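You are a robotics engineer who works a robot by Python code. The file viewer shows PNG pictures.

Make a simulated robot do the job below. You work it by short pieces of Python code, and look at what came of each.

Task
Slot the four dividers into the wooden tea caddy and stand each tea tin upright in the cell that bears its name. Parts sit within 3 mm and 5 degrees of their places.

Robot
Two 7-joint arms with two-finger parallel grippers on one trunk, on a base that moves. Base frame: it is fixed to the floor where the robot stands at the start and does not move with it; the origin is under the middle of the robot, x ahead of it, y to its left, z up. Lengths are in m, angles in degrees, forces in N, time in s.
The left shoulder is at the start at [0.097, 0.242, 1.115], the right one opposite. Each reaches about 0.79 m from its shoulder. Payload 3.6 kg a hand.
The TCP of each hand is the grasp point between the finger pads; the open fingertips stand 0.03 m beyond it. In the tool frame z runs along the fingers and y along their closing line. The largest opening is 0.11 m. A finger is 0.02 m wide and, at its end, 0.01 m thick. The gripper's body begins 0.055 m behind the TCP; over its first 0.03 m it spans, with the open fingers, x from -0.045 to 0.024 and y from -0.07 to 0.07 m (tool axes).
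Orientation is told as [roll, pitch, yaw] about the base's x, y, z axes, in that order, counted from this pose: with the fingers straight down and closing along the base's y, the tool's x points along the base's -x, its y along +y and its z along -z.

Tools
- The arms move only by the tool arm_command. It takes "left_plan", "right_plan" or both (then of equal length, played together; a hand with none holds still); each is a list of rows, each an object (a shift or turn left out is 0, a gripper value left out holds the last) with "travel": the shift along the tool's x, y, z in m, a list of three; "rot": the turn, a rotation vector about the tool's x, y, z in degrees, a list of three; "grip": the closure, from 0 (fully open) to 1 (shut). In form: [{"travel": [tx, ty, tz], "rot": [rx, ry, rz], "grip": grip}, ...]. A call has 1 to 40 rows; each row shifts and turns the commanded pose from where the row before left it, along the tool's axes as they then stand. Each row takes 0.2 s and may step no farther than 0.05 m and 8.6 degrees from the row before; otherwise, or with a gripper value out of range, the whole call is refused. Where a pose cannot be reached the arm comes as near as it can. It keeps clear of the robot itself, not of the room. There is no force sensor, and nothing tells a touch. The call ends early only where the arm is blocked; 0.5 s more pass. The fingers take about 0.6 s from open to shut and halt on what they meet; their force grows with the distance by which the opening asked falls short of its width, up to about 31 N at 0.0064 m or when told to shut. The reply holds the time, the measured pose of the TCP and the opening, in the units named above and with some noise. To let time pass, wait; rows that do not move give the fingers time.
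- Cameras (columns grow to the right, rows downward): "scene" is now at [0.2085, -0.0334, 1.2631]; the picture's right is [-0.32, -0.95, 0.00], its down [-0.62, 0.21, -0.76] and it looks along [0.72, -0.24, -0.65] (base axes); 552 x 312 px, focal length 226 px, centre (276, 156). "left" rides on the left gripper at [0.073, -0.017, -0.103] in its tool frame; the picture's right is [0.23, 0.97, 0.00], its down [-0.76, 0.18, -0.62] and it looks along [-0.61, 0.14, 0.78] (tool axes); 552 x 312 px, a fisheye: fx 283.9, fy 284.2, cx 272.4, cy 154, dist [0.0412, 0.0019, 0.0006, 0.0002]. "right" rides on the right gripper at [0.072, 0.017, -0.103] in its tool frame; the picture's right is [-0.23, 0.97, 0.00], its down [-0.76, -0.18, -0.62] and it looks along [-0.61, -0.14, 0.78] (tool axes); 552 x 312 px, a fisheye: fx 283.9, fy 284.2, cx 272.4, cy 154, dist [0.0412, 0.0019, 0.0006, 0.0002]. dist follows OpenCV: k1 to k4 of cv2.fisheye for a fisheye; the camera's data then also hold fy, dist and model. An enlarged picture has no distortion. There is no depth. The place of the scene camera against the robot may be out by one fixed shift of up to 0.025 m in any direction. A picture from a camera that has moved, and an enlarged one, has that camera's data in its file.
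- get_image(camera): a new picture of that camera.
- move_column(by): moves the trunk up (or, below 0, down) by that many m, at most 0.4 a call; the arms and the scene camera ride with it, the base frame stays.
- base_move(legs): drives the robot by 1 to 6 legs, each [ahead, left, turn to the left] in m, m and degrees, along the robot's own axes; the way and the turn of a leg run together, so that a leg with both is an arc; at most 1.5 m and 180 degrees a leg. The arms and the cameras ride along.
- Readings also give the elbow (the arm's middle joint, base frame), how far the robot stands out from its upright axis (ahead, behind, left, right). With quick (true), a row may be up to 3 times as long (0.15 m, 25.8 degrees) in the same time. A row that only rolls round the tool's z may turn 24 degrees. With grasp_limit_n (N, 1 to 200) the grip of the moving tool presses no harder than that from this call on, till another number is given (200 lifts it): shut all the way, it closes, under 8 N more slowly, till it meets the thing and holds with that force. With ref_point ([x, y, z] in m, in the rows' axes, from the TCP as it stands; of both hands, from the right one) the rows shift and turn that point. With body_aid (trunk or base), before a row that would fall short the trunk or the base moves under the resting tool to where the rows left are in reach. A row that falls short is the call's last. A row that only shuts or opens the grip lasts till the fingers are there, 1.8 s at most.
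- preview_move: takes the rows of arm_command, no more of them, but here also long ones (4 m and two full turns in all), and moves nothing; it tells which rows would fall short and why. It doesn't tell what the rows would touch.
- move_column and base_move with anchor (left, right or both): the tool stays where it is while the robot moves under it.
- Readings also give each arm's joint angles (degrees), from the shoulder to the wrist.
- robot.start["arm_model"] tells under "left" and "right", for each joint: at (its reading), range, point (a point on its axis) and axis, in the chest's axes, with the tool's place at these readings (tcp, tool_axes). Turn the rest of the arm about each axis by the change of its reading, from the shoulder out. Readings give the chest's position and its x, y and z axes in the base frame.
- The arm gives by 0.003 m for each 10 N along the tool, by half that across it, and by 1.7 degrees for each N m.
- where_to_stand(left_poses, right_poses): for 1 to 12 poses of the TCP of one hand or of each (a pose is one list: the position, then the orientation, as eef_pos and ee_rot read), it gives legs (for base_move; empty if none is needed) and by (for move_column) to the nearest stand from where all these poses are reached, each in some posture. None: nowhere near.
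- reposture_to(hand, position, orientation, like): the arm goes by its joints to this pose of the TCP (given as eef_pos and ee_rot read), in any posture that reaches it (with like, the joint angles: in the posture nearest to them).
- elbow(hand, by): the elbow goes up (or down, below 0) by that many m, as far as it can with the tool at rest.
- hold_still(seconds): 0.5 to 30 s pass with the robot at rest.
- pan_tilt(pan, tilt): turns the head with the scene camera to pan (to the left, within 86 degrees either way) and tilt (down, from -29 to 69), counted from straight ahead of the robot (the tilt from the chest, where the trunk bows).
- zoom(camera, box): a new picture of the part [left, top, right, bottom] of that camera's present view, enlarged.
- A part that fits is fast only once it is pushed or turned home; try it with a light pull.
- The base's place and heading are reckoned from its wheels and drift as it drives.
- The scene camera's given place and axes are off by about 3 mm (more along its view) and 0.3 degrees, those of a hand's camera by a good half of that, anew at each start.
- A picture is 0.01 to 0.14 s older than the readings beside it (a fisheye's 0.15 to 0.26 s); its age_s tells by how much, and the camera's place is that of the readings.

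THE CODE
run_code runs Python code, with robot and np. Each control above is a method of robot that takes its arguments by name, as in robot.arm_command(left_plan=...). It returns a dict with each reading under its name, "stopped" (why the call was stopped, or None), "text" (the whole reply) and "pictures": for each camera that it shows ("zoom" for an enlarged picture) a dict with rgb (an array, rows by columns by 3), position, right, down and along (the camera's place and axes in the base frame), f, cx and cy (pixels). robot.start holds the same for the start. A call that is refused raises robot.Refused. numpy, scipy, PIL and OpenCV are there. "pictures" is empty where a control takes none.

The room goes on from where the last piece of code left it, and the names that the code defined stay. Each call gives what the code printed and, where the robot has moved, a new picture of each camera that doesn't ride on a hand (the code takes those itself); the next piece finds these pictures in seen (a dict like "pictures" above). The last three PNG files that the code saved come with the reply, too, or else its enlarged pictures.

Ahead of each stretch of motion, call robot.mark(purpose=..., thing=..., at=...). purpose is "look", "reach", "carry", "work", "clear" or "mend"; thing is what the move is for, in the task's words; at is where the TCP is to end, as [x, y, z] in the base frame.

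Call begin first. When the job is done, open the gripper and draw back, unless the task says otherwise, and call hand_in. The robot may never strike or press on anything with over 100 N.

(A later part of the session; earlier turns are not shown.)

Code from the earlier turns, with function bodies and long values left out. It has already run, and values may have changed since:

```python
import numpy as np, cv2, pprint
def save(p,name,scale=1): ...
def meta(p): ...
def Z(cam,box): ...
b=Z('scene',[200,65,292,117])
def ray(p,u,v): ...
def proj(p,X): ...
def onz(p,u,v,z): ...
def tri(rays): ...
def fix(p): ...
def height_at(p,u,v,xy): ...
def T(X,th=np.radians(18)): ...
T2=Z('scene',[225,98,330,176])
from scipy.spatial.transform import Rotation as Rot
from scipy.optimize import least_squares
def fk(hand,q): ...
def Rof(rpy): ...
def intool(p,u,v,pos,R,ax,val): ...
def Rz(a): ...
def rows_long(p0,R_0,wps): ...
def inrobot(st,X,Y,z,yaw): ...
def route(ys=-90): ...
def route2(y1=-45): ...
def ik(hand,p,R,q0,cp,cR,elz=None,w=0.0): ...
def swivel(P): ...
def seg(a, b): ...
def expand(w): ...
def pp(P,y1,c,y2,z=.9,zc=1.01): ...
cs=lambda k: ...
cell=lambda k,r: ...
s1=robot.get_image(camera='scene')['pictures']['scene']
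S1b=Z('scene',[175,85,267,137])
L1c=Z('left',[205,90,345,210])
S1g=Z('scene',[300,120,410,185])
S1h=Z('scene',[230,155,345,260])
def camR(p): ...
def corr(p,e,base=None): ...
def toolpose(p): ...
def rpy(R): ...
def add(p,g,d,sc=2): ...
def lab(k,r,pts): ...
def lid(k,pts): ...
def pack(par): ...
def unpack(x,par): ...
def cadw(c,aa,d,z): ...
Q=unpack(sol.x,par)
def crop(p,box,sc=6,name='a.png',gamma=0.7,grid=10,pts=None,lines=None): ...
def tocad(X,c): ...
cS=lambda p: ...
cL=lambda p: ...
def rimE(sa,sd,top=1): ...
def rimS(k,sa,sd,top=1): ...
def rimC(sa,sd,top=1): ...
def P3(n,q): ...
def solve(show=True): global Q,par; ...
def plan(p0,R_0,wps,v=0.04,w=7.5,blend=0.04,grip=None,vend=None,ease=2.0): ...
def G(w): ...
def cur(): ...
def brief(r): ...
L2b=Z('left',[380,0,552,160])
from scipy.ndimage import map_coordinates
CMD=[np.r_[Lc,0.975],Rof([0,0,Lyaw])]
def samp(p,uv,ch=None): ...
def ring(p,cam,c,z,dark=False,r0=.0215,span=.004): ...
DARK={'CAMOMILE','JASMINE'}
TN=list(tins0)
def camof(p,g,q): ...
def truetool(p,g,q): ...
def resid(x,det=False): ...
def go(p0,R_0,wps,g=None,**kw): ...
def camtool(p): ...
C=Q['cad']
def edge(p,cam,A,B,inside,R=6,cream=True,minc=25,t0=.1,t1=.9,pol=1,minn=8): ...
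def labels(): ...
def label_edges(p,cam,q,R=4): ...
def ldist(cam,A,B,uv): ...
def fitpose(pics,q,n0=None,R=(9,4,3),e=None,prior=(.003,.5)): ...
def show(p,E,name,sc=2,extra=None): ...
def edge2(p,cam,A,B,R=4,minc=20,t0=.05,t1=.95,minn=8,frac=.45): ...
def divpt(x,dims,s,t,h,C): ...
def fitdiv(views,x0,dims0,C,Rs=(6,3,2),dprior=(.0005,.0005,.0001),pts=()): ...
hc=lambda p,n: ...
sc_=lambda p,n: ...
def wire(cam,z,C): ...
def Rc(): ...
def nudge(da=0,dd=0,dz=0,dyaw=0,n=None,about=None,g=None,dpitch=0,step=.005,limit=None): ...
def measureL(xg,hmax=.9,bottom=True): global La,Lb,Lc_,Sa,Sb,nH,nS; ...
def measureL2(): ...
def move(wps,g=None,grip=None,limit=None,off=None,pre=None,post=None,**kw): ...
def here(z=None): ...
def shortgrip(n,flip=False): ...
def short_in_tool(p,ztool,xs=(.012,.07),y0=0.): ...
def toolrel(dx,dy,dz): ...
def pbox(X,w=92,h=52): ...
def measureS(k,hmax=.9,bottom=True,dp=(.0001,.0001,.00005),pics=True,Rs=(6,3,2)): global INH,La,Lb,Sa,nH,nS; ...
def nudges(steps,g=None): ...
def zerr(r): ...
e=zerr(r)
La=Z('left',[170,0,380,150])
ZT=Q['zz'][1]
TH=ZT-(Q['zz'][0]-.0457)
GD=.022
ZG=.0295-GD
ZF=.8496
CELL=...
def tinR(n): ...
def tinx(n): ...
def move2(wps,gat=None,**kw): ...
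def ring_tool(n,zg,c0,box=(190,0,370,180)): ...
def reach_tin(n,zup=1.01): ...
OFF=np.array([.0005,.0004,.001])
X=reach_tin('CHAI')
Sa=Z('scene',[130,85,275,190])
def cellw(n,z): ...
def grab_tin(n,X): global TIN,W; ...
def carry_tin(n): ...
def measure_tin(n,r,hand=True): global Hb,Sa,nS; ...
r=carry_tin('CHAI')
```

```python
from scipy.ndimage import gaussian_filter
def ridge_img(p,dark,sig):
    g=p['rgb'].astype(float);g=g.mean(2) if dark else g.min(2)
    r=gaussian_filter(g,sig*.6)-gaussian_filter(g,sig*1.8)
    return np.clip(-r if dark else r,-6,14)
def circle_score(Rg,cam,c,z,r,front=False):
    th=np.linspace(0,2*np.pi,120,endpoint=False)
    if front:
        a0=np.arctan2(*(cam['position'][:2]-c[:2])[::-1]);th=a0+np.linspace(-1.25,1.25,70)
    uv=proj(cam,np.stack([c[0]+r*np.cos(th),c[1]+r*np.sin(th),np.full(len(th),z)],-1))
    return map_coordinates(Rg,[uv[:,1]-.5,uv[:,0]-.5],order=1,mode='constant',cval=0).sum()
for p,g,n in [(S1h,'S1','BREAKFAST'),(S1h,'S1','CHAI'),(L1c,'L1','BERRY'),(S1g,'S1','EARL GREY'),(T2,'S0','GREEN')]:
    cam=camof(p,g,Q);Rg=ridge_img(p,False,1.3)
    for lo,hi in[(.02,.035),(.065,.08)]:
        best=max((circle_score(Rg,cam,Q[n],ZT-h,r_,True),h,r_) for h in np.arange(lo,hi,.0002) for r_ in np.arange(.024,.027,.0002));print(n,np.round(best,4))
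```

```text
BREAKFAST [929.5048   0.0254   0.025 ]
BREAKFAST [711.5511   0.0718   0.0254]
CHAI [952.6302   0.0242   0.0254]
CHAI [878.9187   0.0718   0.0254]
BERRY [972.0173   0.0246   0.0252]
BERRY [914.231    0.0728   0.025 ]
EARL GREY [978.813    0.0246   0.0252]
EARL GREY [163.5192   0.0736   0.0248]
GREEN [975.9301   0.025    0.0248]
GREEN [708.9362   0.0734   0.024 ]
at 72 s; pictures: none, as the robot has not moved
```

```python
from scipy.optimize import minimize
def tin_fit(p,cam,c0,z,n,span=.006,low=False):
    Rg=ridge_img(p,n in DARK,1.3)
    def sc(c): 
        c=np.asarray(c);s_=circle_score(Rg,cam,c,z,.02145)+circle_score(Rg,cam,c,z-.0246,.0252,True)
        return s_+(circle_score(Rg,cam,c,z-.072,.0252,True) if low else 0)
    gs=np.arange(-span,span+1e-6,.0004);best=max((sc([c0[0]+dx,c0[1]+dy]),dx,dy) for dx in gs for dy in gs)
    f=minimize(lambda v:-sc(np.array(c0[:2])+v*1e-3),np.array(best[1:])*1e3,method='Nelder-Mead',options=dict(xatol=.02,fatol=.1))
    return np.array(c0[:2])+f.x*1e-3,-f.fun
def drawtin(p,cam,c,z,name,sc=2):
    th=np.linspace(0,2*np.pi,24,endpoint=False);pts=proj(cam,np.stack([c[0]+.02145*np.cos(th),c[1]+.02145*np.sin(th),np.full(24,z)],-1))
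    a0=np.arctan2(*(cam['position'][:2]-c[:2])[::-1]);th=a0+np.linspace(-1.3,1.3,12)
    pts=np.r_[pts,proj(cam,np.stack([c[0]+.0252*np.cos(th),c[1]+.0252*np.sin(th),np.full(12,z-.0246)],-1))]
    crop(p,(0,0,552,312),sc,name,gamma=1,grid=0,pts=pts)
# front-wall labels, for registering the scene camera once the floor is hidden
FL={}
def frontlab(q,k,x): return [cadw(q['cad'],k*.0651+sa*x[2],x[0],x[1]+sz*x[3]) for sa,sz in[(1,-1),(1,1),(-1,1),(-1,-1)]]
cam=camof(L2b,'L2',Q);cam2=camof(b,'S0',Q);cam3=camof(S1b,'S1',Q)
ob=[(cam,1.5,[(905,354),(1022,366),(775,677),(693,644)]),(cam2,-1.5,[(593,583),(587,515),(735,441),(738,504)]),(cam3,-1.5,[(930,446),(923,373),(1010,230),(1015,302)])]
f=least_squares(lambda x:np.concatenate([(proj(c_,frontlab(Q,k,x))-np.array(uv)/2).ravel() for c_,k,uv in ob]),[-.073,.872,.029,.01]);print(f.x,np.round(f.fun,1));FLX=f.x
```

```text
[-0.0741  0.8746  0.0291  0.0099] [-0.5 -0.5  0.5 -0.1 -0.1 -0.4  0.2 -0.3  0.  -0.6  0.3  1.1 -0.3 -0.1 -0.4 -0.1  0.3  0.2  0.4  0.   0.  -0.4 -0.3 -0.3]
at 72 s; pictures: none, as the robot has not moved
```

```python
_P3=P3
def P3(n,q):
    if not isinstance(n,str) and n[0]=='W': return cadw(q['cad'],n[1]*.0651+n[2]*FLX[2],FLX[0],FLX[1]+n[3]*FLX[3])
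    return _P3(n,q)
def labels():
    out=[]
    for k in(-1.5,-.5,.5,1.5):
        for t in 'DW': out.append([(t,k,sa,sz) for sa,sz in[(1,-1),(1,1),(-1,1),(-1,-1)]])
    return out
NS=np.array([.0002,.0001,-.0003,-.01,-.02,0])
def scene_reg():
    global NS
    Sc=Z('scene',[135,95,227,147]);Sd=Z('scene',[175,135,267,187]);Se=Z('scene',[165,65,257,117]);Sf=Z('scene',[200,100,292,152])
    NS,E=fitpose([Sc,Sd,Se,Sf],Q,n0=NS,e=Q['eS1'],prior=(.0005,.05),R=(4,3));return NS
def measure_tin(n,r,z=None,reg=True):
    tp,tR=cur();tp=(tp+r['left_eef_pos'])/2
    top=tp+CMD[1]@TIN;ctr=tocad(cellw(n,0),C);print('kin',tocad(top,C)-ctr)
    if reg: scene_reg()
    z=top[2] if z is None else z
    Sa=Z('scene',pbox(top-[0,0,.015]));cam=sc_(Sa,NS)
    c,s_=tin_fit(Sa,cam,top,z,n);e=tocad(np.r_[c,z],C)-ctr;print('scene',e,'score',round(s_))
    drawtin(Sa,cam,c,z,'a.png');return e,tocad(top,C)-ctr
e,ek=measure_tin('CHAI',r)
```

```text
kin [-0.0007 -0.0006  0.9861]
edges 72 rms px 0.24 n [ 0.0001  0.0001  0.     -0.0001 -0.0376 -0.0013]
scene [-0.0009 -0.0002  0.9861] score 1389
at 72 s; pictures: a.png
```

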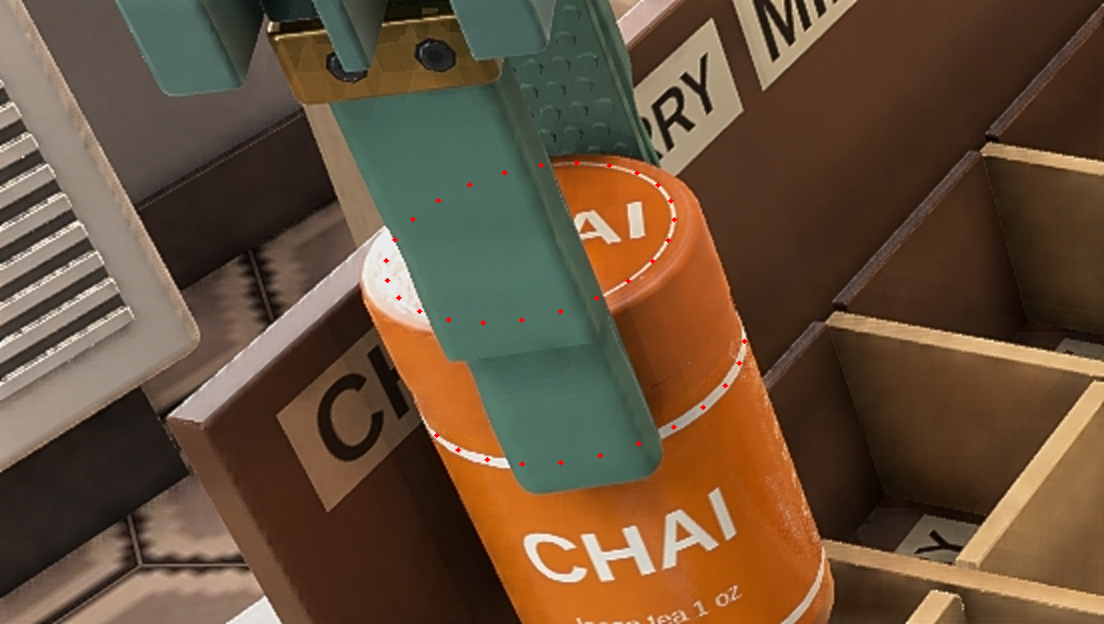

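```python
def lower_tin(n,e):
    zc=ZF+TH+TIN[2]-.002;dz=zc-CMD[0][2];fr=np.array([.09,.19,.24,.21,.14,.085,.045]);fr/=fr.sum()
    lat=np.array([.5,.5,0,0,0,0,0])
    r=nudges([(-e[0]*l_*.9,-e[1]*l_*.9,dz*f_) for f_,l_ in zip(fr,lat)]);print('zerr',zerr(r),r['left_elbow'])
    X,p=ring_tool(n,TIN[2],TIN[:2],box=(180,30,380,200));save(p,'b.png',1)
    return r,measure_tin(n,r,z=ZF+TH)
r,(e,ek)=lower_tin('CHAI',e)
```

```text
CMD [0.8559 0.003  0.9377] [   0.        0.     -120.7841]
stopped None t 73.2 pos [0.856, 0.0017, 0.941] rot [0.0, 0.0, -120.9] w 0.0496 q [115.0, 93.9, -99.2, 124.4, 129.0, -114.4, 28.6] chest [0.3829, 0.2218, 1.1202] []
  cam-derived [0.8551 0.0047 0.9412] [  -0.0179    0.1349 -120.9161]
zerr 0.0034401756498867453 [0.9356, 0.2789, 1.1131]
ring in tool [0.0038 0.0001 0.0078] n 72
kin [ 0.0011 -0.0015  0.9333]
edges 56 rms px 0.2 n [ 0.      0.0001  0.0003 -0.0062 -0.0295 -0.0082]
scene [0.0008 0.0002 0.9318] score 1600
at 73 s; pictures: scene, b.png, a.png
```

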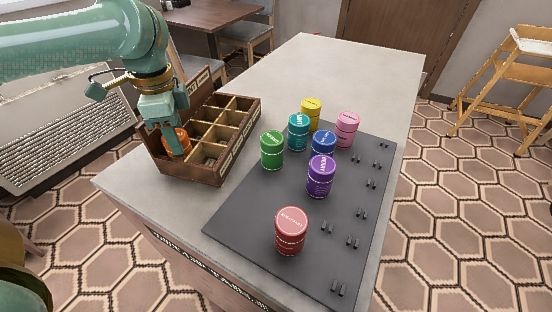

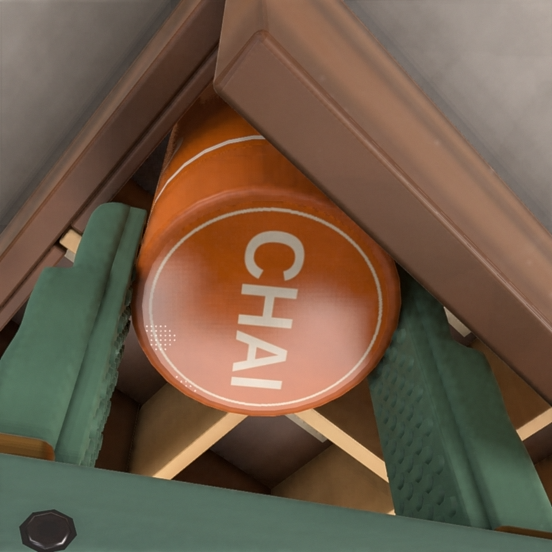

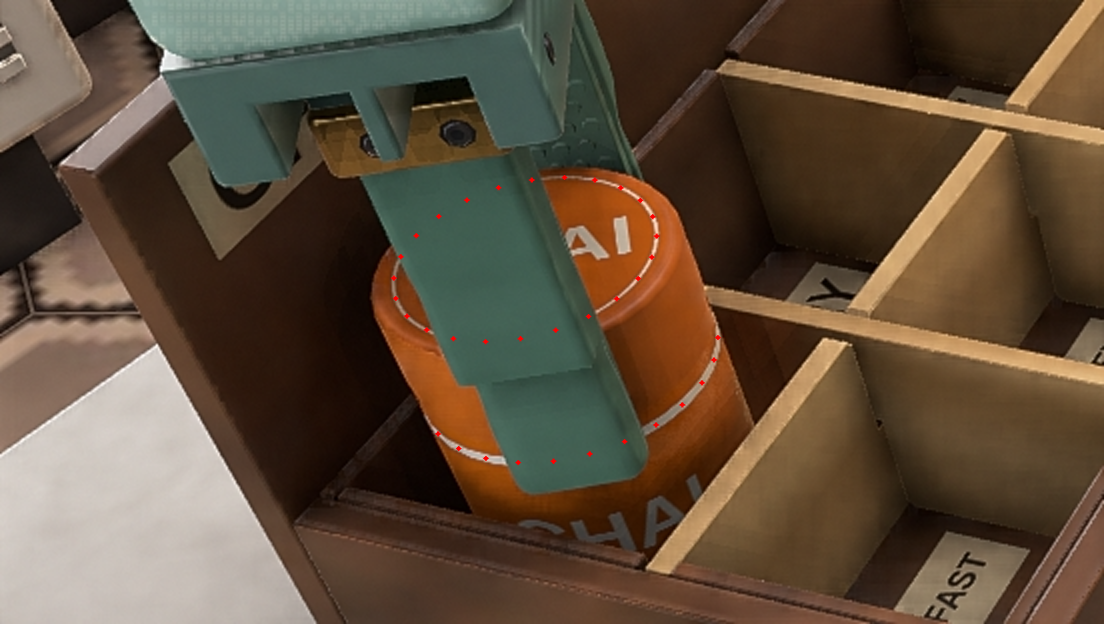

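```python
def release(n):
    robot.mark(purpose='clear',thing=n+' tin',at=[float(x) for x in here(1.0)[0]])
    r=robot.arm_command(left_plan=[{'grip':G(.058)}]);print('open',r['left_gripper_width'])
def check(ns,name='c.png'):
    scene_reg();p=Z('scene',[140,85,270,175]);cam=sc_(p,NS)
    for n in ns:
        q=Z('scene',pbox(cellw(n,ZF+TH-.01)));c,s_=tin_fit(q,sc_(q,NS),cellw(n,0),ZF+TH,n)
        print('CHECK',n,np.round((tocad(np.r_[c,0],C)-tocad(cellw(n,0),C))[:2]*1e3,1),'score',round(s_))
    save(p,name,2)
release('CHAI')
X=reach_tin('BERRY',zup=1.015)
check(['CHAI'])
```

```text
open 0.0576
12 rows; CMD [ 0.5943 -0.1525  0.974 ] [   0.        0.     -120.7841] elbow [0.8325, 0.0108, 1.168]
stopped None t 76.7 pos [0.5953, -0.1537, 0.9758] rot [0.0, 0.1, -120.9] w 0.0678 q [115.1, 38.2, -96.2, 108.8, 134.2, -107.5, 64.3] chest [0.3833, 0.2215, 1.1178] []
  cam-derived [ 0.5949 -0.1507  0.9755] [   0.185     0.069  -120.9823]
ring in tool [ 0.0021 -0.0014  0.0468] n 71
edges 84 rms px 0.25 n [ 0.      0.0001  0.0002 -0.0006 -0.0503 -0.001 ]
CHECK CHAI [ 1.  -0.3] score 2660
at 77 s; pictures: scene, a.png, c.png
```

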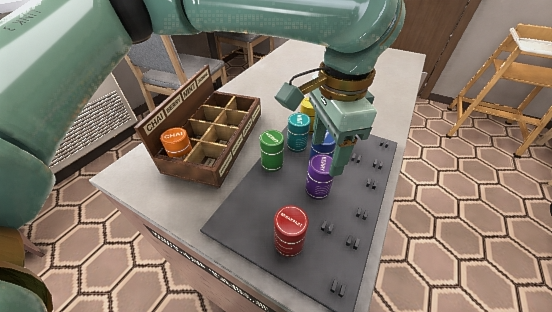

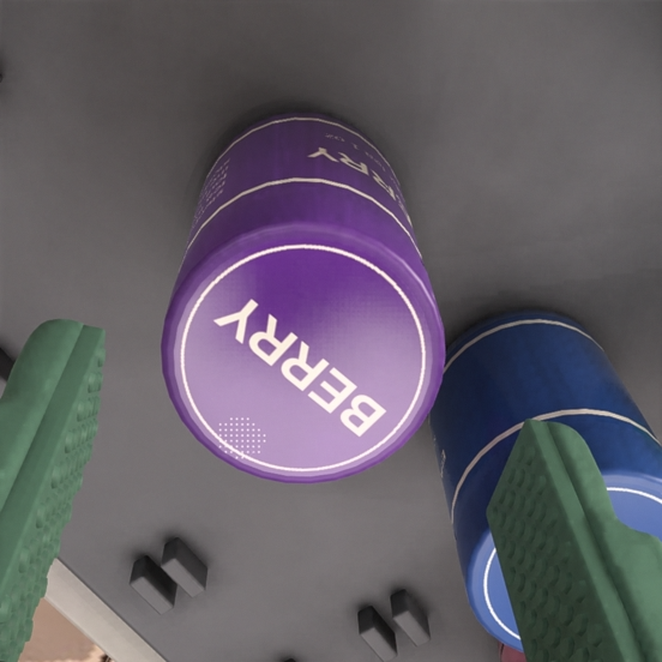

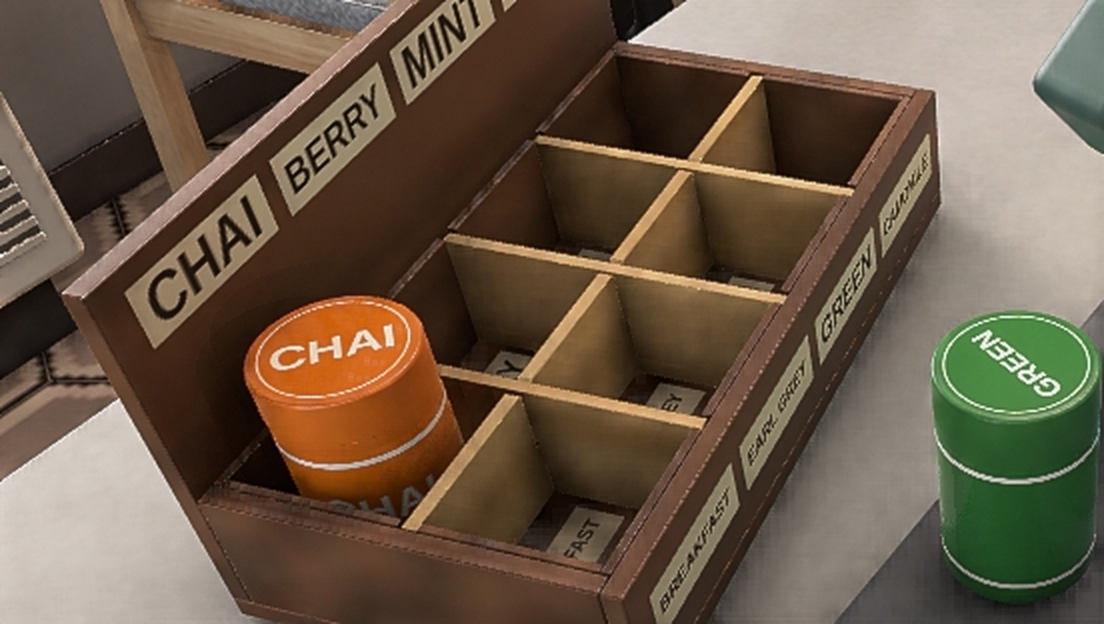

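```python
def grab_tin(n,X):
    global TIN,W
    tg=toolrel((X[0]-tinx(n))*.7,X[1]*.7,X[2]-ZG)
    r=move2([(tg+[0,0,.018],CMD[1].copy()),(tg,CMD[1].copy())],v=.018,blend=.008)
    X2,p=ring_tool(n,ZG,[tinx(n),0],box=(180,30,380,200))
    assert X2 is not None and abs(X2[1])<.003 and abs(X2[0]-tinx(n))<.004,X2
    r=robot.arm_command(left_plan=[{'grip':1.0}],grasp_limit_n=20);W=r['left_gripper_width'];print('width',W);assert .045<W<.055
    TIN,p=ring_tool(n,ZG,[X2[0],0],box=(180,30,380,200))
def lower_tin(n,e):
    zc=ZF+TH+TIN[2]-.0012;dz=zc-CMD[0][2];fr=np.array([.09,.19,.24,.21,.14,.085,.045]);fr/=fr.sum()
    lat=np.array([.5,.5,0,0,0,0,0])
    r=nudges([(-e[0]*l_*.65,-e[1]*l_*.8,dz*f_) for f_,l_ in zip(fr,lat)]);print('zerr',zerr(r),r['left_elbow'])
    X,p=ring_tool(n,TIN[2],TIN[:2],box=(180,30,380,200));save(p,'b.png',1)
    return r,measure_tin(n,r,z=ZF+TH)
grab_tin('BERRY',X)
r=carry_tin('BERRY')
ring_tool('BERRY',TIN[2],TIN[:2],box=(180,30,380,200))
e,ek=measure_tin('BERRY',r)
```

```text
4 rows; CMD [ 0.5931 -0.1525  0.9347] [   0.        0.     -120.7841] elbow [0.8324, 0.0088, 1.1434]
stopped None t 77.9 pos [0.5933, -0.1526, 0.9348] rot [0.0, 0.0, -120.9] w 0.0678 q [109.7, 38.3, -97.0, 109.9, 127.0, -103.7, 63.6] chest [0.3833, 0.2215, 1.1178] []
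  cam-derived [ 0.5925 -0.1495  0.9346] [   0.0029    0.0634 -120.9556]
ring in tool [0.0033 0.0008 0.0058] n 71
width 0.0495
ring in tool [0.0031 0.0001 0.0062] n 71
14 rows; CMD [ 0.8882 -0.054   0.9926] [   0.        0.     -120.7841] elbow [0.9366, 0.2257, 1.1319]
stopped None t 82.1 pos [0.8894, -0.0553, 0.9909] rot [0.0, 0.1, -120.9] w 0.0495 q [119.9, 83.5, -96.7, 107.7, 138.4, -124.0, 27.9] chest [0.3836, 0.2217, 1.1178] []
  cam-derived [ 0.8893 -0.0529  0.9911] [  -0.0757    0.09   -120.971 ]
ring in tool [0.0031 0.0001 0.0061] n 72
kin [-0.0007 -0.0006  0.9848]
edges 58 rms px 0.22 n [-0.      0.0001  0.0003 -0.005  -0.0177 -0.0065]
scene [-0.0003 -0.0004  0.9848] score 1505
at 82 s; pictures: scene, a.png
```

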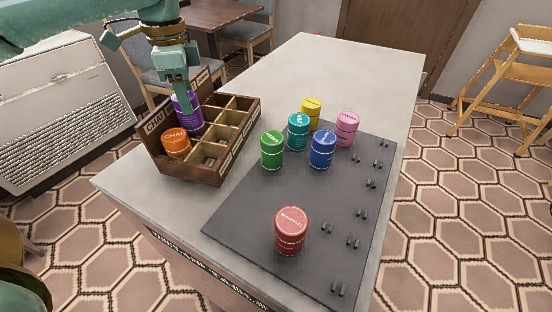

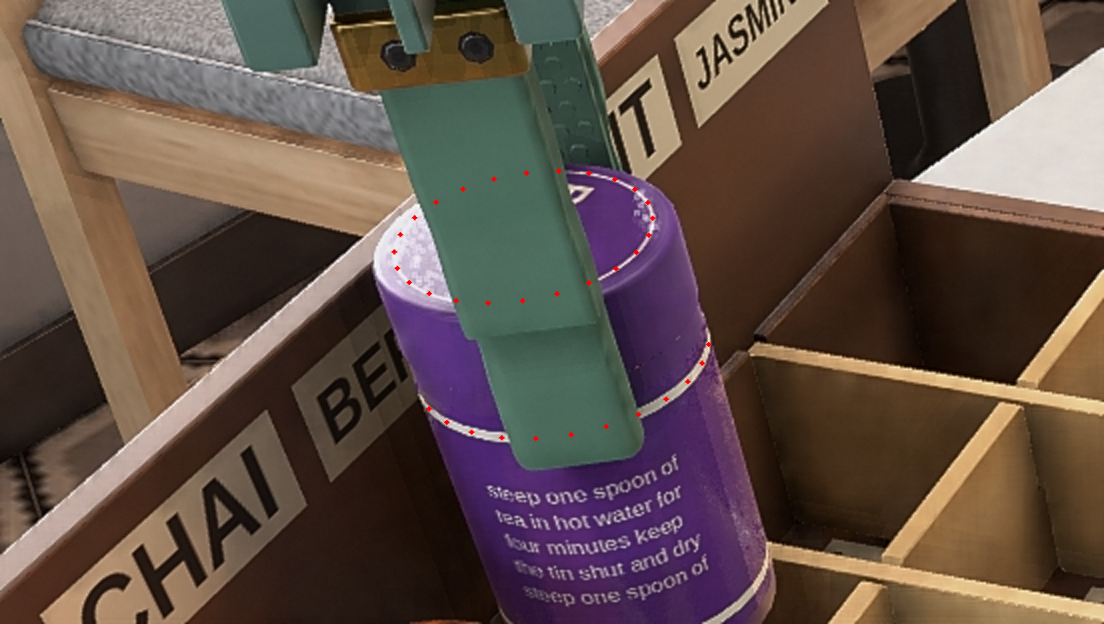

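```python
r,(e,ek)=lower_tin('BERRY',e)
assert np.linalg.norm(e[:2])<.002
release('BERRY')
X=reach_tin('MINT',zup=1.015)
check(['CHAI','BERRY'])
```

```text
CMD [ 0.8884 -0.0537  0.9369] [   0.        0.     -120.7841]
stopped None t 83.8 pos [0.8899, -0.0547, 0.9383] rot [0.0, 0.1, -120.9] w 0.0495 q [112.7, 84.6, -98.5, 109.1, 127.9, -111.7, 21.0] chest [0.3832, 0.222, 1.1179] []
  cam-derived [ 0.8889 -0.051   0.9385] [  -0.052     0.1823 -120.987 ]
zerr 0.0015272867471681772 [0.9387, 0.229, 1.1235]
ring in tool [0.0031 0.0001 0.0061] n 72
kin [0.0004 0.0001 0.9322]
edges 66 rms px 0.23 n [ 0.0001  0.0001  0.0004 -0.0019 -0.0251 -0.0033]
scene [0.0004 0.0001 0.9318] score 1457
open 0.0576
10 rows; CMD [ 0.7131 -0.2231  0.974 ] [   0.        0.     -120.7841] elbow [0.8547, 0.0277, 1.1572]
stopped None t 86.8 pos [0.7106, -0.2234, 0.9745] rot [-0.1, 0.3, -120.9] w 0.0677 q [113.0, 43.2, -96.7, 87.5, 133.8, -111.2, 40.3] chest [0.3834, 0.2216, 1.1181] []
  cam-derived [ 0.7117 -0.2221  0.9752] [  -0.0041    0.2067 -120.9196]
ring in tool [0.0027 0.0019 0.0474] n 72
edges 84 rms px 0.24 n [ 0.0001  0.0002  0.0001  0.0052 -0.0447 -0.0022]
CHECK CHAI [ 1.  -0.3] score 2660
CHECK BERRY [0. 0.] score 2429
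at 87 s; pictures: scene, b.png, a.png, c.png
```

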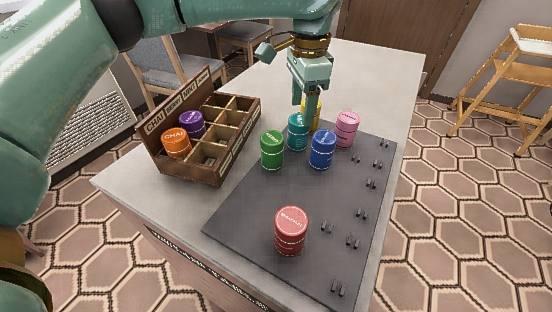

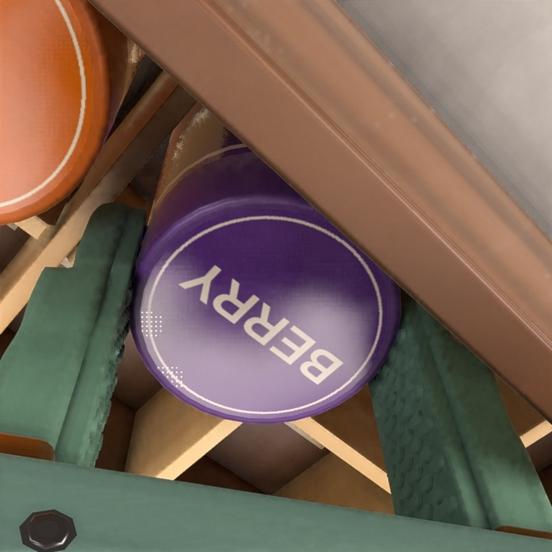

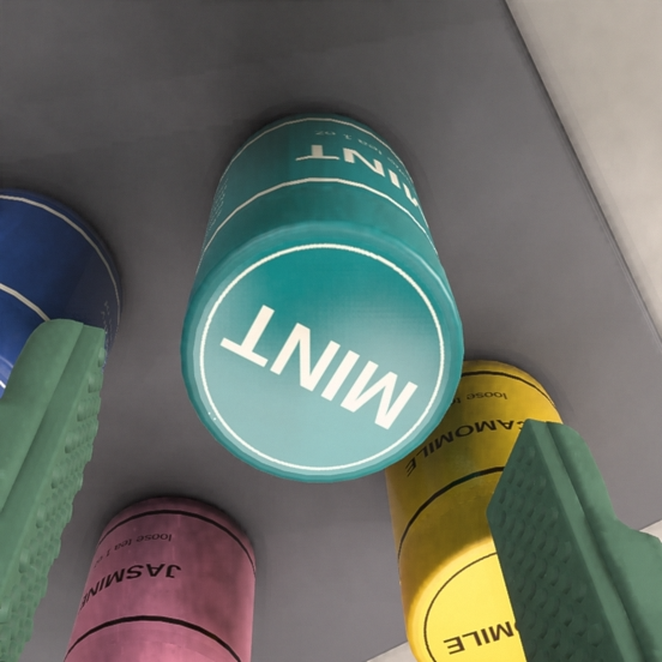

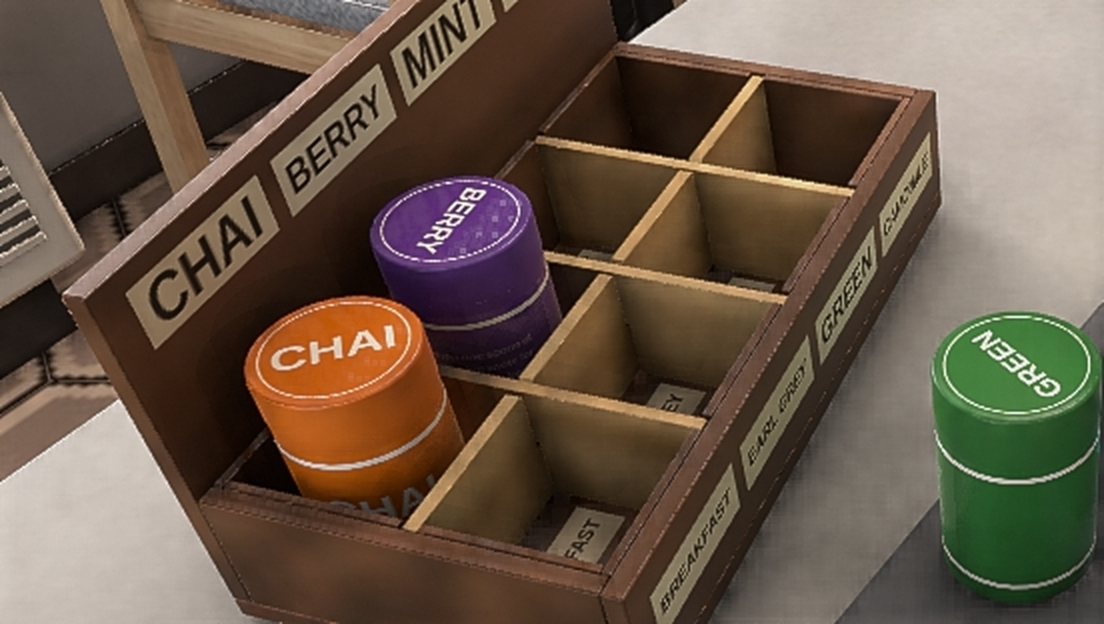

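```python
def do_tin(n,X):
    grab_tin(n,X)
    r=carry_tin(n)
    X3,_=ring_tool(n,TIN[2],TIN[:2],box=(180,30,380,200));assert np.linalg.norm(X3-TIN)<.001
    e,ek=measure_tin(n,r)
    assert np.linalg.norm(e[:2])<.004 and np.linalg.norm((e-ek)[:2])<.003
    r,(e,ek)=lower_tin(n,e);return e
e=do_tin('MINT',X)
```

```text
4 rows; CMD [ 0.7141 -0.2239  0.9341] [   0.        0.     -120.7841] elbow [0.8568, 0.0263, 1.1366]
stopped None t 88.0 pos [0.7142, -0.2272, 0.9342] rot [-0.1, 0.2, -121.0] w 0.0677 q [107.8, 43.5, -96.2, 87.6, 127.7, -106.4, 37.7] chest [0.3835, 0.2216, 1.1181] []
  cam-derived [ 0.712  -0.2225  0.9346] [   0.0809    0.2089 -120.9605]
ring in tool [ 0.0044 -0.0008  0.007 ] n 72
width 0.0498
ring in tool [0.0052 0.0001 0.0061] n 71
12 rows; CMD [ 0.9189 -0.1126  0.9924] [   0.        0.     -120.7841] elbow [0.9284, 0.1741, 1.1409]
stopped None t 92.0 pos [0.9183, -0.1129, 0.9916] rot [0.0, 0.3, -121.1] w 0.0498 q [115.7, 73.8, -94.6, 90.8, 135.6, -121.7, 19.3] chest [0.3836, 0.2218, 1.1181] []
  cam-derived [ 0.9175 -0.1099  0.9913] [   0.0444    0.2359 -120.9448]
ring in tool [0.0052 0.0001 0.0061] n 72
kin [ 0.0015 -0.0018  0.9854]
edges 76 rms px 0.23 n [ 0.0002  0.0002  0.0001  0.002  -0.0321  0.0023]
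scene [ 0.0018 -0.0011  0.9854] score 1636
CMD [ 0.9202 -0.1132  0.9367] [   0.        0.     -120.7841]
stopped None t 93.8 pos [0.9203, -0.114, 0.9365] rot [0.1, 0.4, -121.0] w 0.0498 q [107.9, 74.4, -94.4, 91.4, 127.3, -111.0, 13.2] chest [0.3819, 0.2217, 1.1198] []
  cam-derived [ 0.9196 -0.1129  0.9377] [   0.065     0.1616 -120.8843]
zerr 0.0003857797495875337 [0.9321, 0.1732, 1.1275]
ring in tool [0.0052 0.0001 0.0061] n 72
kin [-0.0013 -0.001   0.931 ]
edges 74 rms px 0.23 n [ 0.0001  0.0002 -0.0002  0.0097 -0.0381  0.0017]
scene [-0.0007  0.0002  0.9318] score 1384
at 94 s; pictures: scene, b.png, a.png
```

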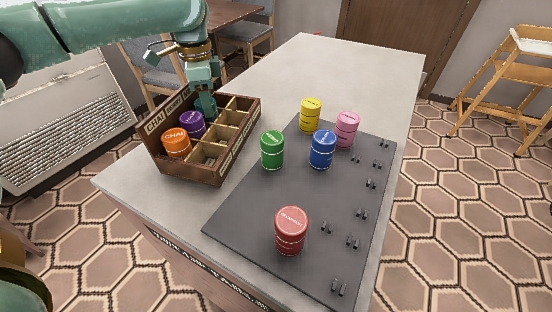

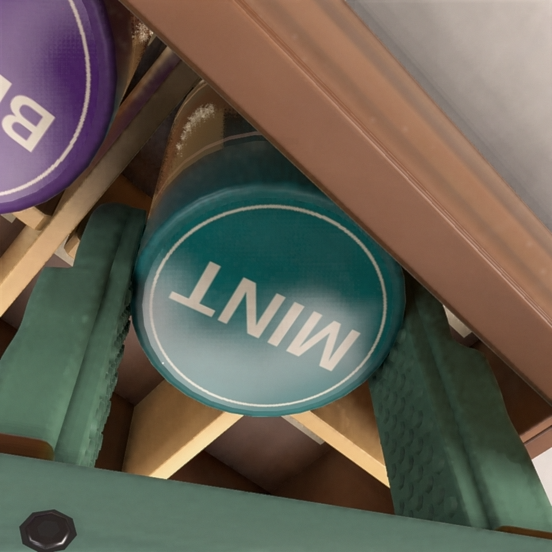

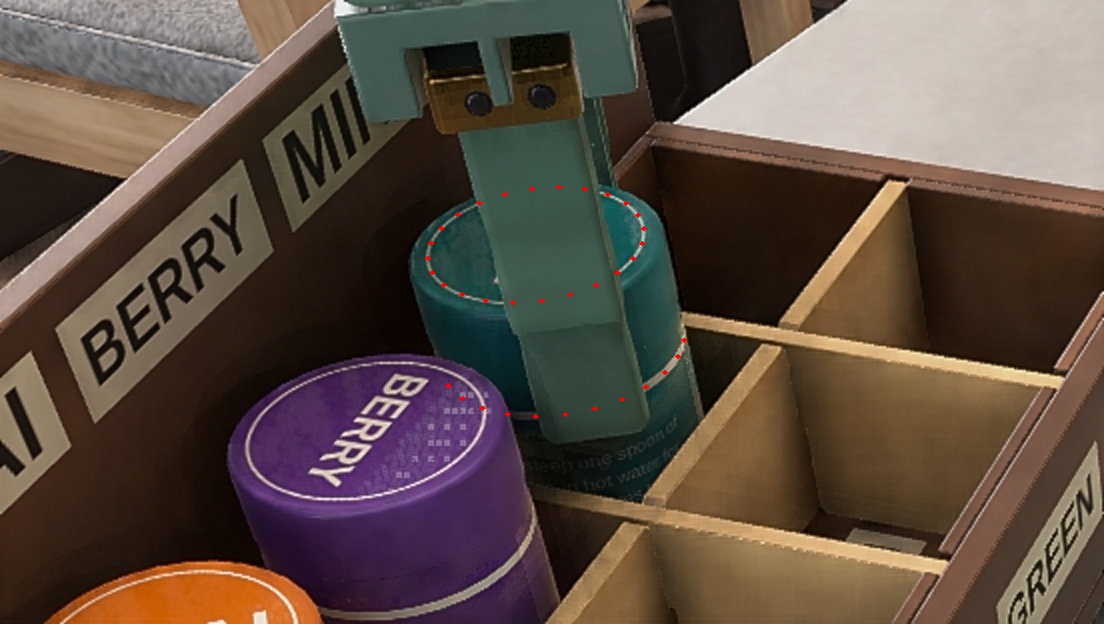

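```python
release('MINT')
X=reach_tin('JASMINE',zup=1.015)
check(['CHAI','BERRY','MINT'])
```

```text
open 0.0577
12 rows; CMD [ 0.6393 -0.311   0.974 ] [   0.        0.     -120.7841] elbow [0.7491, -0.0481, 1.1508]
stopped None t 97.2 pos [0.6383, -0.3127, 0.9749] rot [0.0, 0.0, -120.9] w 0.0674 q [109.4, 19.8, -94.5, 57.0, 133.4, -112.3, 34.1] chest [0.383, 0.2222, 1.1199] []
  cam-derived [ 0.6368 -0.3107  0.9742] [   0.0245    0.0518 -120.908 ]
ring in tool [0.0047 0.0009 0.0499] n 72
edges 84 rms px 0.24 n [ 0.0002  0.0002  0.      0.0017 -0.0348 -0.0011]
CHECK CHAI [ 1.  -0.3] score 2660
CHECK BERRY [0. 0.] score 2431
CHECK MINT [-0.5  0.2] score 2388
at 97 s; pictures: scene, a.png, c.png
```

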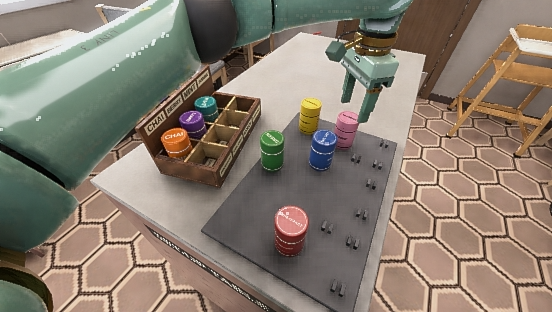

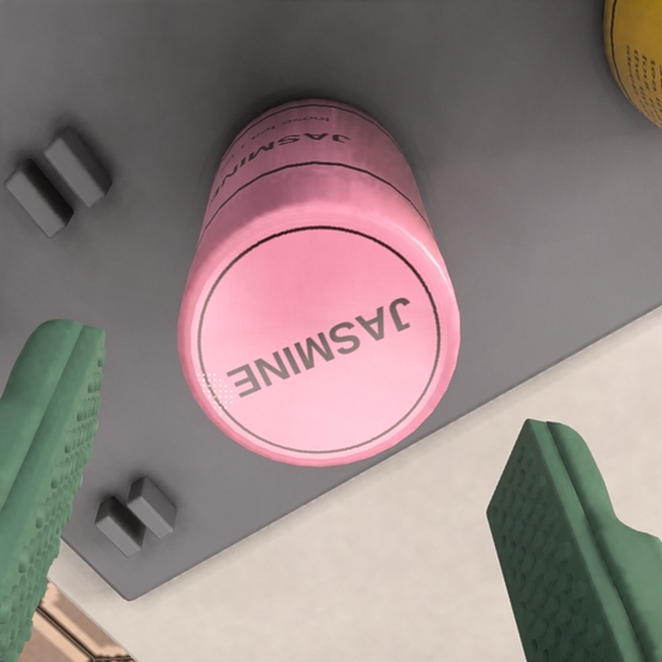

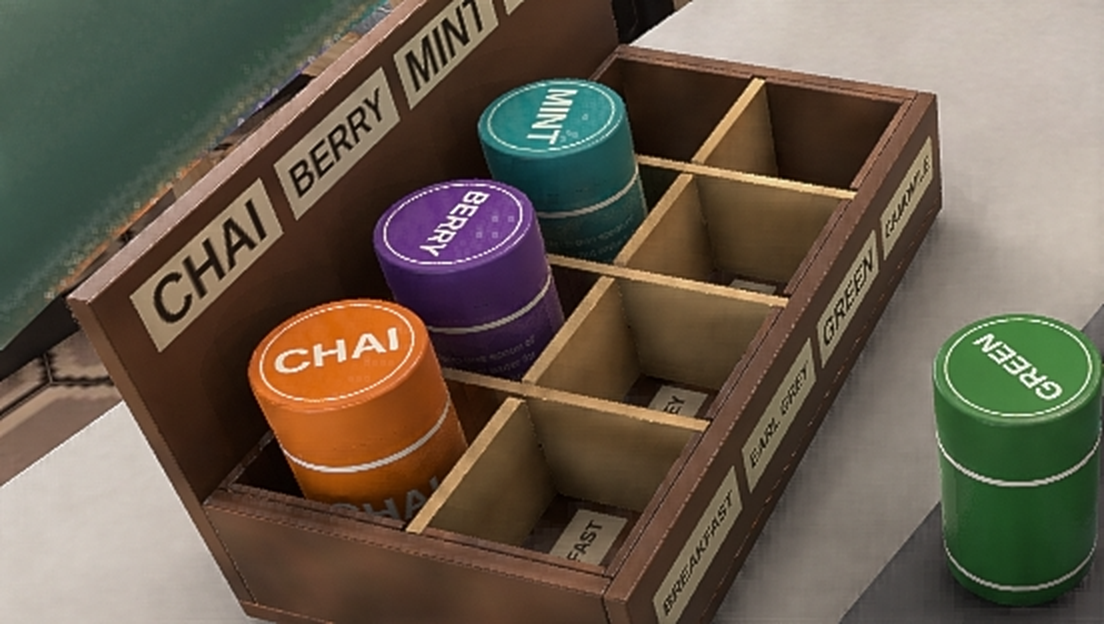

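```python
X[2]=CMD[0][2]+.0005-ZT
e=do_tin('JASMINE',X)
```

```text
4 rows; CMD [ 0.6405 -0.3103  0.9358] [   0.        0.     -120.7841] elbow [0.7533, -0.0469, 1.1315]
stopped None t 98.4 pos [0.6418, -0.3123, 0.9368] rot [0.1, -0.1, -121.0] w 0.0674 q [107.1, 21.0, -96.7, 59.2, 130.0, -106.5, 31.9] chest [0.3826, 0.2209, 1.1179] []
  cam-derived [ 0.6407 -0.3087  0.9369] [   0.0783   -0.0773 -120.9382]
ring in tool [ 0.0023 -0.0013  0.0072] n 70
width 0.0496
ring in tool [0.0024 0.0002 0.008 ] n 72
15 rows; CMD [ 0.9521 -0.1671  0.9944] [   0.        0.     -120.7841] elbow [0.9097, 0.1148, 1.1447]
stopped None t 102.8 pos [0.9524, -0.1672, 0.9952] rot [0.0, 0.0, -121.0] w 0.0496 q [113.2, 62.7, -92.6, 69.3, 134.0, -121.7, 8.7] chest [0.383, 0.2213, 1.1181] []
  cam-derived [ 0.9516 -0.1653  0.9964] [  -0.1156    0.0499 -121.0057]
ring in tool [0.0024 0.0002 0.0081] n 72
kin [ 0.0006 -0.0012  0.9878]
edges 72 rms px 0.25 n [ 0.0003  0.0002  0.      0.0051 -0.0259  0.0066]
scene [-0.0034  0.0015  0.9878] score 1552
Traceback (most recent call last):
  File "code75", line 2, in <module>
    e=do_tin('JASMINE',X)
  File "code73", line 6, in do_tin
    assert np.linalg.norm(e[:2])<.004 and np.linalg.norm((e-ek)[:2])<.003
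           ^^^^^^^^^^^^^^^^^^^^^^^^^^^^^^^^^^^^^^^^^^^^^^^^^^^^^^^^^^^^^^
AssertionError
at 103 s; pictures: scene, a.png
```

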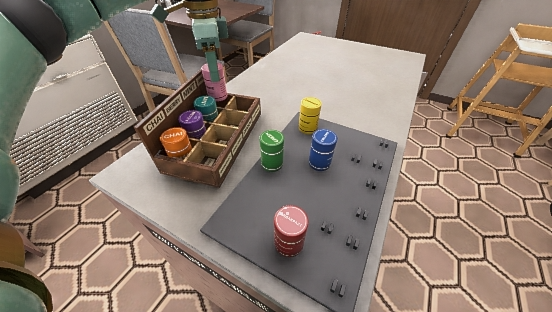

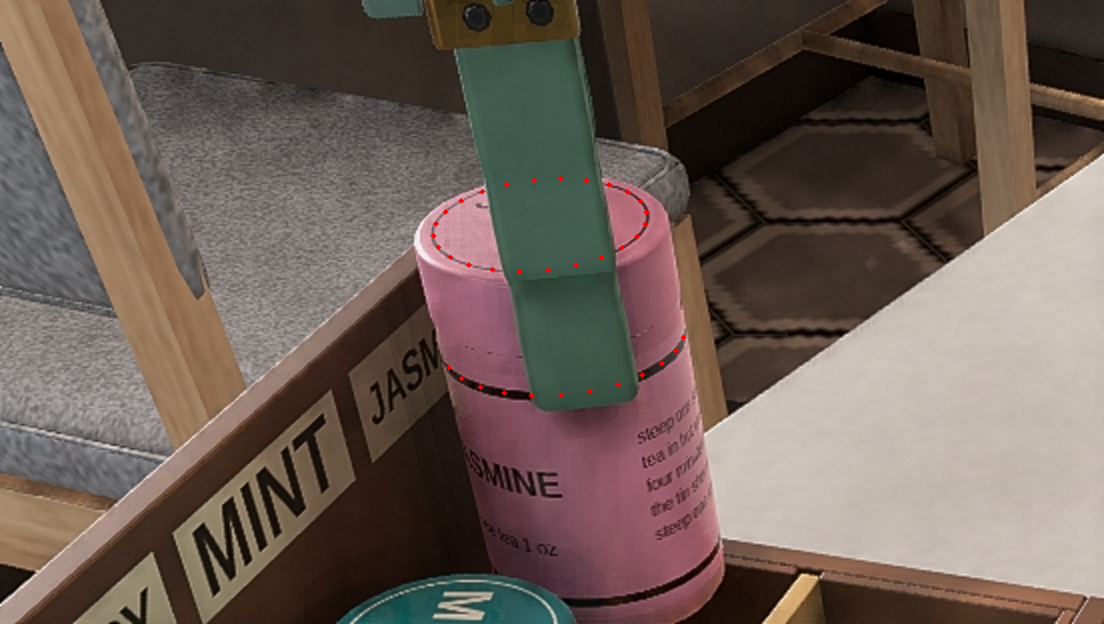

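```python
r,(e,ek)=lower_tin('JASMINE',np.array([0.,-.0008]))
```

```text
CMD [ 0.9526 -0.1667  0.9387] [   0.        0.     -120.7841]
stopped None t 104.4 pos [0.9517, -0.1697, 0.9398] rot [0.0, 0.0, -121.0] w 0.0496 q [105.3, 63.5, -91.4, 70.5, 127.2, -111.7, 3.6] chest [0.3828, 0.2205, 1.1187] []
  cam-derived [ 0.9512 -0.1668  0.9401] [   0.0591    0.0527 -121.0418]
zerr 0.001289114661017332 [0.9157, 0.1165, 1.1215]
ring in tool [0.0024 0.0002 0.0081] n 72
kin [-0.0008 -0.0026  0.9319]
edges 80 rms px 0.23 n [-0.      0.      0.0006 -0.0027 -0.033   0.0033]
scene [-0.0009 -0.0012  0.9318] score 1207
at 104 s; pictures: scene, b.png, a.png
```

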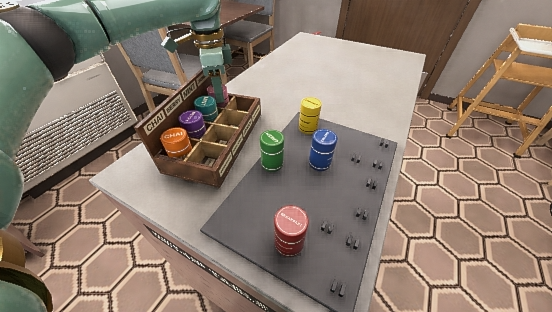

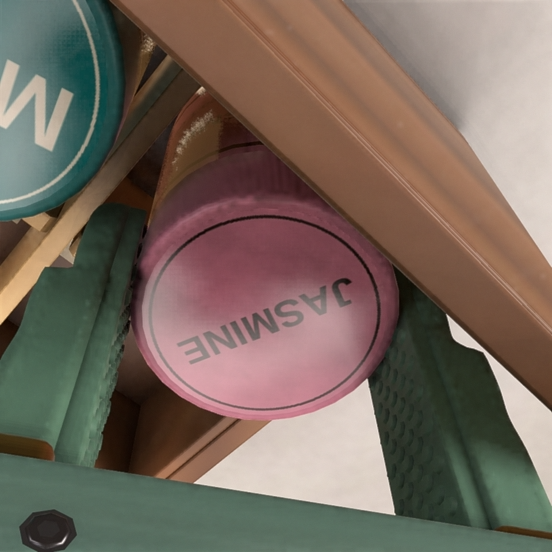

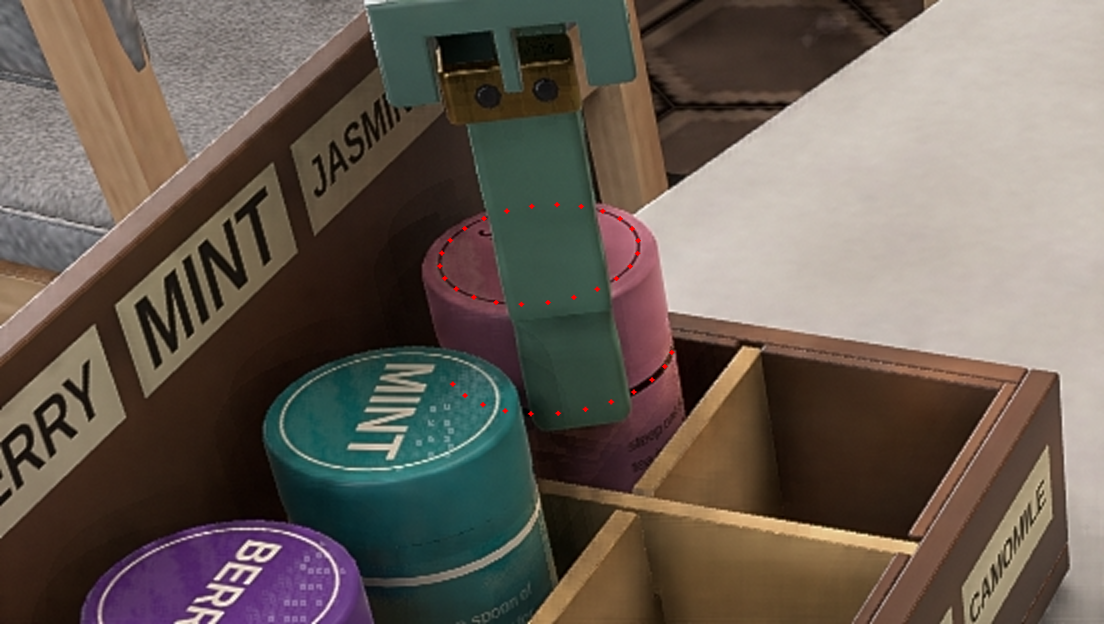

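```python
release('JASMINE')
X=reach_tin('CAMOMILE',zup=1.015)
check(['CHAI','BERRY','MINT','JASMINE'])
```

```text
open 0.0578
10 rows; CMD [ 0.7384 -0.2931  0.974 ] [   0.        0.     -105.7841] elbow [0.8116, -0.0146, 1.1505]
stopped None t 107.7 pos [0.7352, -0.2932, 0.9717] rot [-0.1, 0.0, -106.2] w 0.0679 q [111.0, 32.5, -97.1, 62.0, 133.8, -111.3, 40.4] chest [0.3825, 0.2208, 1.1182] []
  cam-derived [ 0.7351 -0.2907  0.9714] [  -0.1471    0.062  -106.2272]
ring in tool [-0.0013  0.0041  0.043 ] n 72
edges 80 rms px 0.23 n [-0.0001  0.0002  0.0003  0.0118 -0.0329 -0.0097]
CHECK CHAI [ 1.1 -0.4] score 2660
CHECK BERRY [0. 0.] score 2443
CHECK MINT [-0.4  0. ] score 2367
CHECK JASMINE [-0.1 -1.5] score 2119
at 108 s; pictures: scene, a.png, c.png
```

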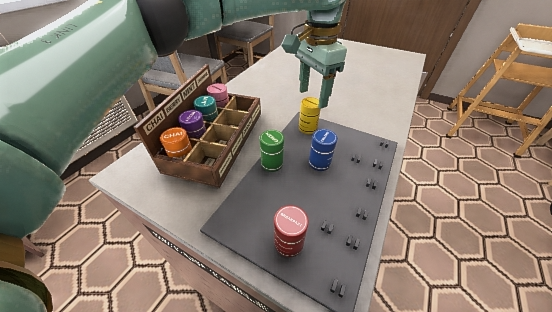

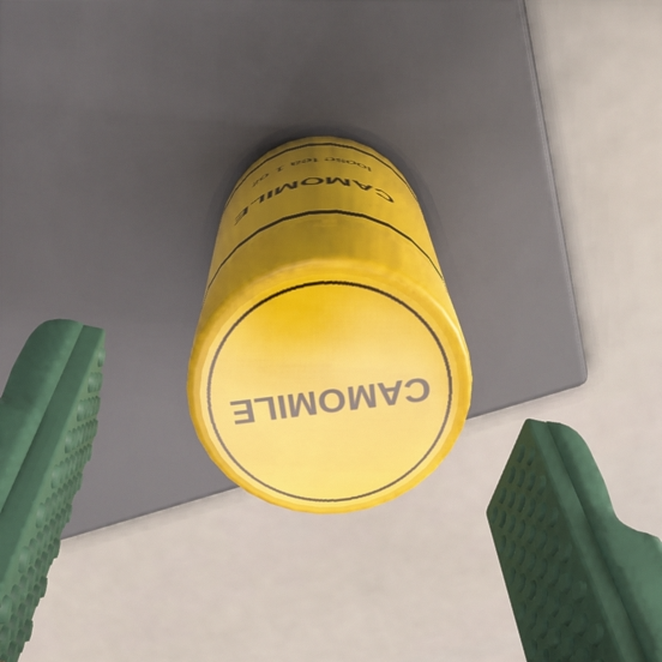

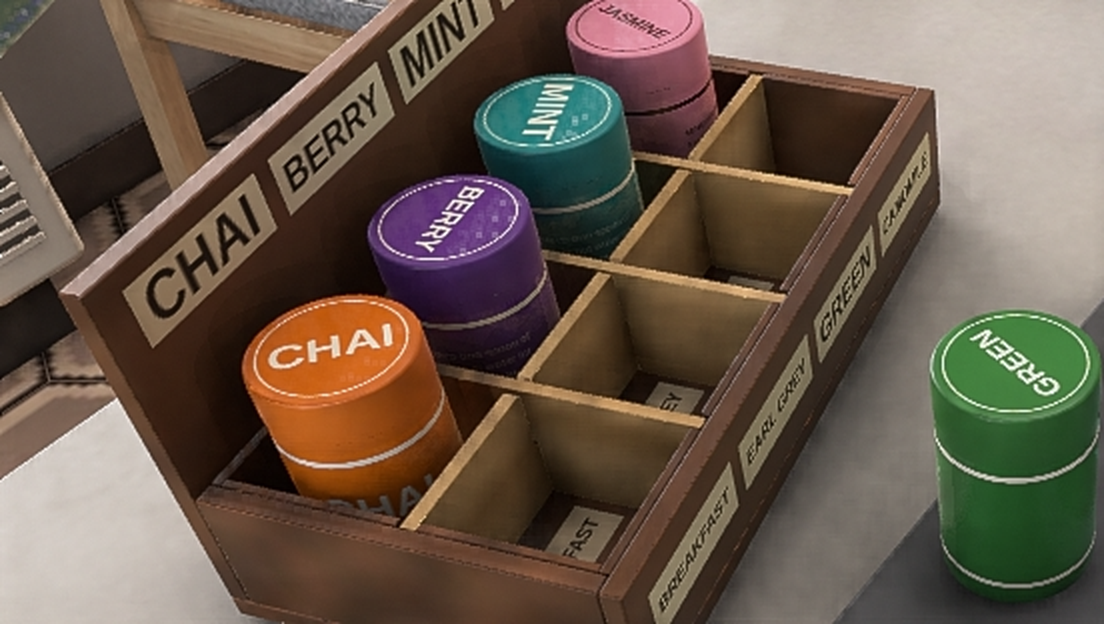

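```python
def do_tin(n,X,gain=.7):
    X=X.copy();X[0]=tinx(n)+(X[0]-tinx(n))*gain/.7;X[1]*=gain/.7;X[2]=CMD[0][2]+.0005-ZT
    grab_tin(n,X)
    r=carry_tin(n)
    X3,_=ring_tool(n,TIN[2],TIN[:2],box=(180,30,380,200));assert np.linalg.norm(X3-TIN)<.001
    e,ek=measure_tin(n,r)
    vw=tocad(cellw(n,0),C)[:2]-tocad(camof(s1,'S1',Q)['position'],C)[:2];vw/=np.linalg.norm(vw)
    dlt=(e-ek)[:2];al_=dlt@vw;ef=e[:2]-vw*al_*.7;print('fused',ef,'along-view diff',al_)
    assert np.linalg.norm(ef)<.004 and abs(al_)<.006 and np.linalg.norm(dlt-vw*al_)<.0025
    r,(e,ek)=lower_tin(n,ef);return e
e=do_tin('CAMOMILE',X,gain=.45)
```

```text
4 rows; CMD [ 0.7401 -0.2942  0.9358] [   0.        0.     -105.7841] elbow [0.8101, -0.0119, 1.1314]
stopped None t 108.9 pos [0.7388, -0.2933, 0.936] rot [-0.2, 0.0, -106.2] w 0.0679 q [107.0, 32.8, -96.5, 62.2, 129.4, -106.9, 38.1] chest [0.3826, 0.2208, 1.1182] []
  cam-derived [ 0.7369 -0.2912  0.9364] [  -0.0963    0.0161 -106.2053]
ring in tool [-0.0008  0.      0.0069] n 72
width 0.0497
ring in tool [0.0001 0.0001 0.0064] n 72
11 rows; CMD [ 0.8969 -0.1967  0.9927] [   0.        0.     -105.7841] elbow [0.8986, 0.088, 1.148]
stopped None t 112.5 pos [0.8953, -0.1984, 0.9908] rot [-0.3, 0.1, -106.2] w 0.0496 q [114.6, 57.3, -96.1, 72.6, 134.9, -118.1, 30.0] chest [0.3839, 0.2185, 1.117] []
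  cam-derived [ 0.8938 -0.1963  0.9908] [  -0.2115    0.011  -106.1764]
ring in tool [0.0001 0.0001 0.0064] n 72
kin [ 0.0005 -0.0036  0.9844]
edges 78 rms px 0.24 n [-0.      0.0001  0.     -0.0085 -0.0328 -0.004 ]
scene [ 0.0013 -0.0025  0.9844] score 1307
fused [ 0.0012 -0.0024] along-view diff -0.0002575321997086951
CMD [ 0.8989 -0.1965  0.937 ] [   0.        0.     -105.7841]
stopped None t 114.2 pos [0.8985, -0.1977, 0.9379] rot [-0.2, 0.1, -106.2] w 0.0496 q [107.5, 58.4, -94.9, 73.6, 128.3, -109.8, 25.5] chest [0.3837, 0.2188, 1.1171] []
  cam-derived [ 0.8967 -0.1945  0.9391] [  -0.0753    0.0636 -106.2237]
zerr 0.0014821423818945911 [0.9026, 0.0934, 1.1257]
ring in tool [0.0001 0.0001 0.0064] n 72
kin [ 0.0001 -0.0003  0.9321]
edges 82 rms px 0.24 n [ 0.0001  0.0002 -0.      0.0062 -0.0388  0.0009]
scene [-0.0002  0.0015  0.9318] score 1297
at 114 s; pictures: scene, b.png, a.png
```

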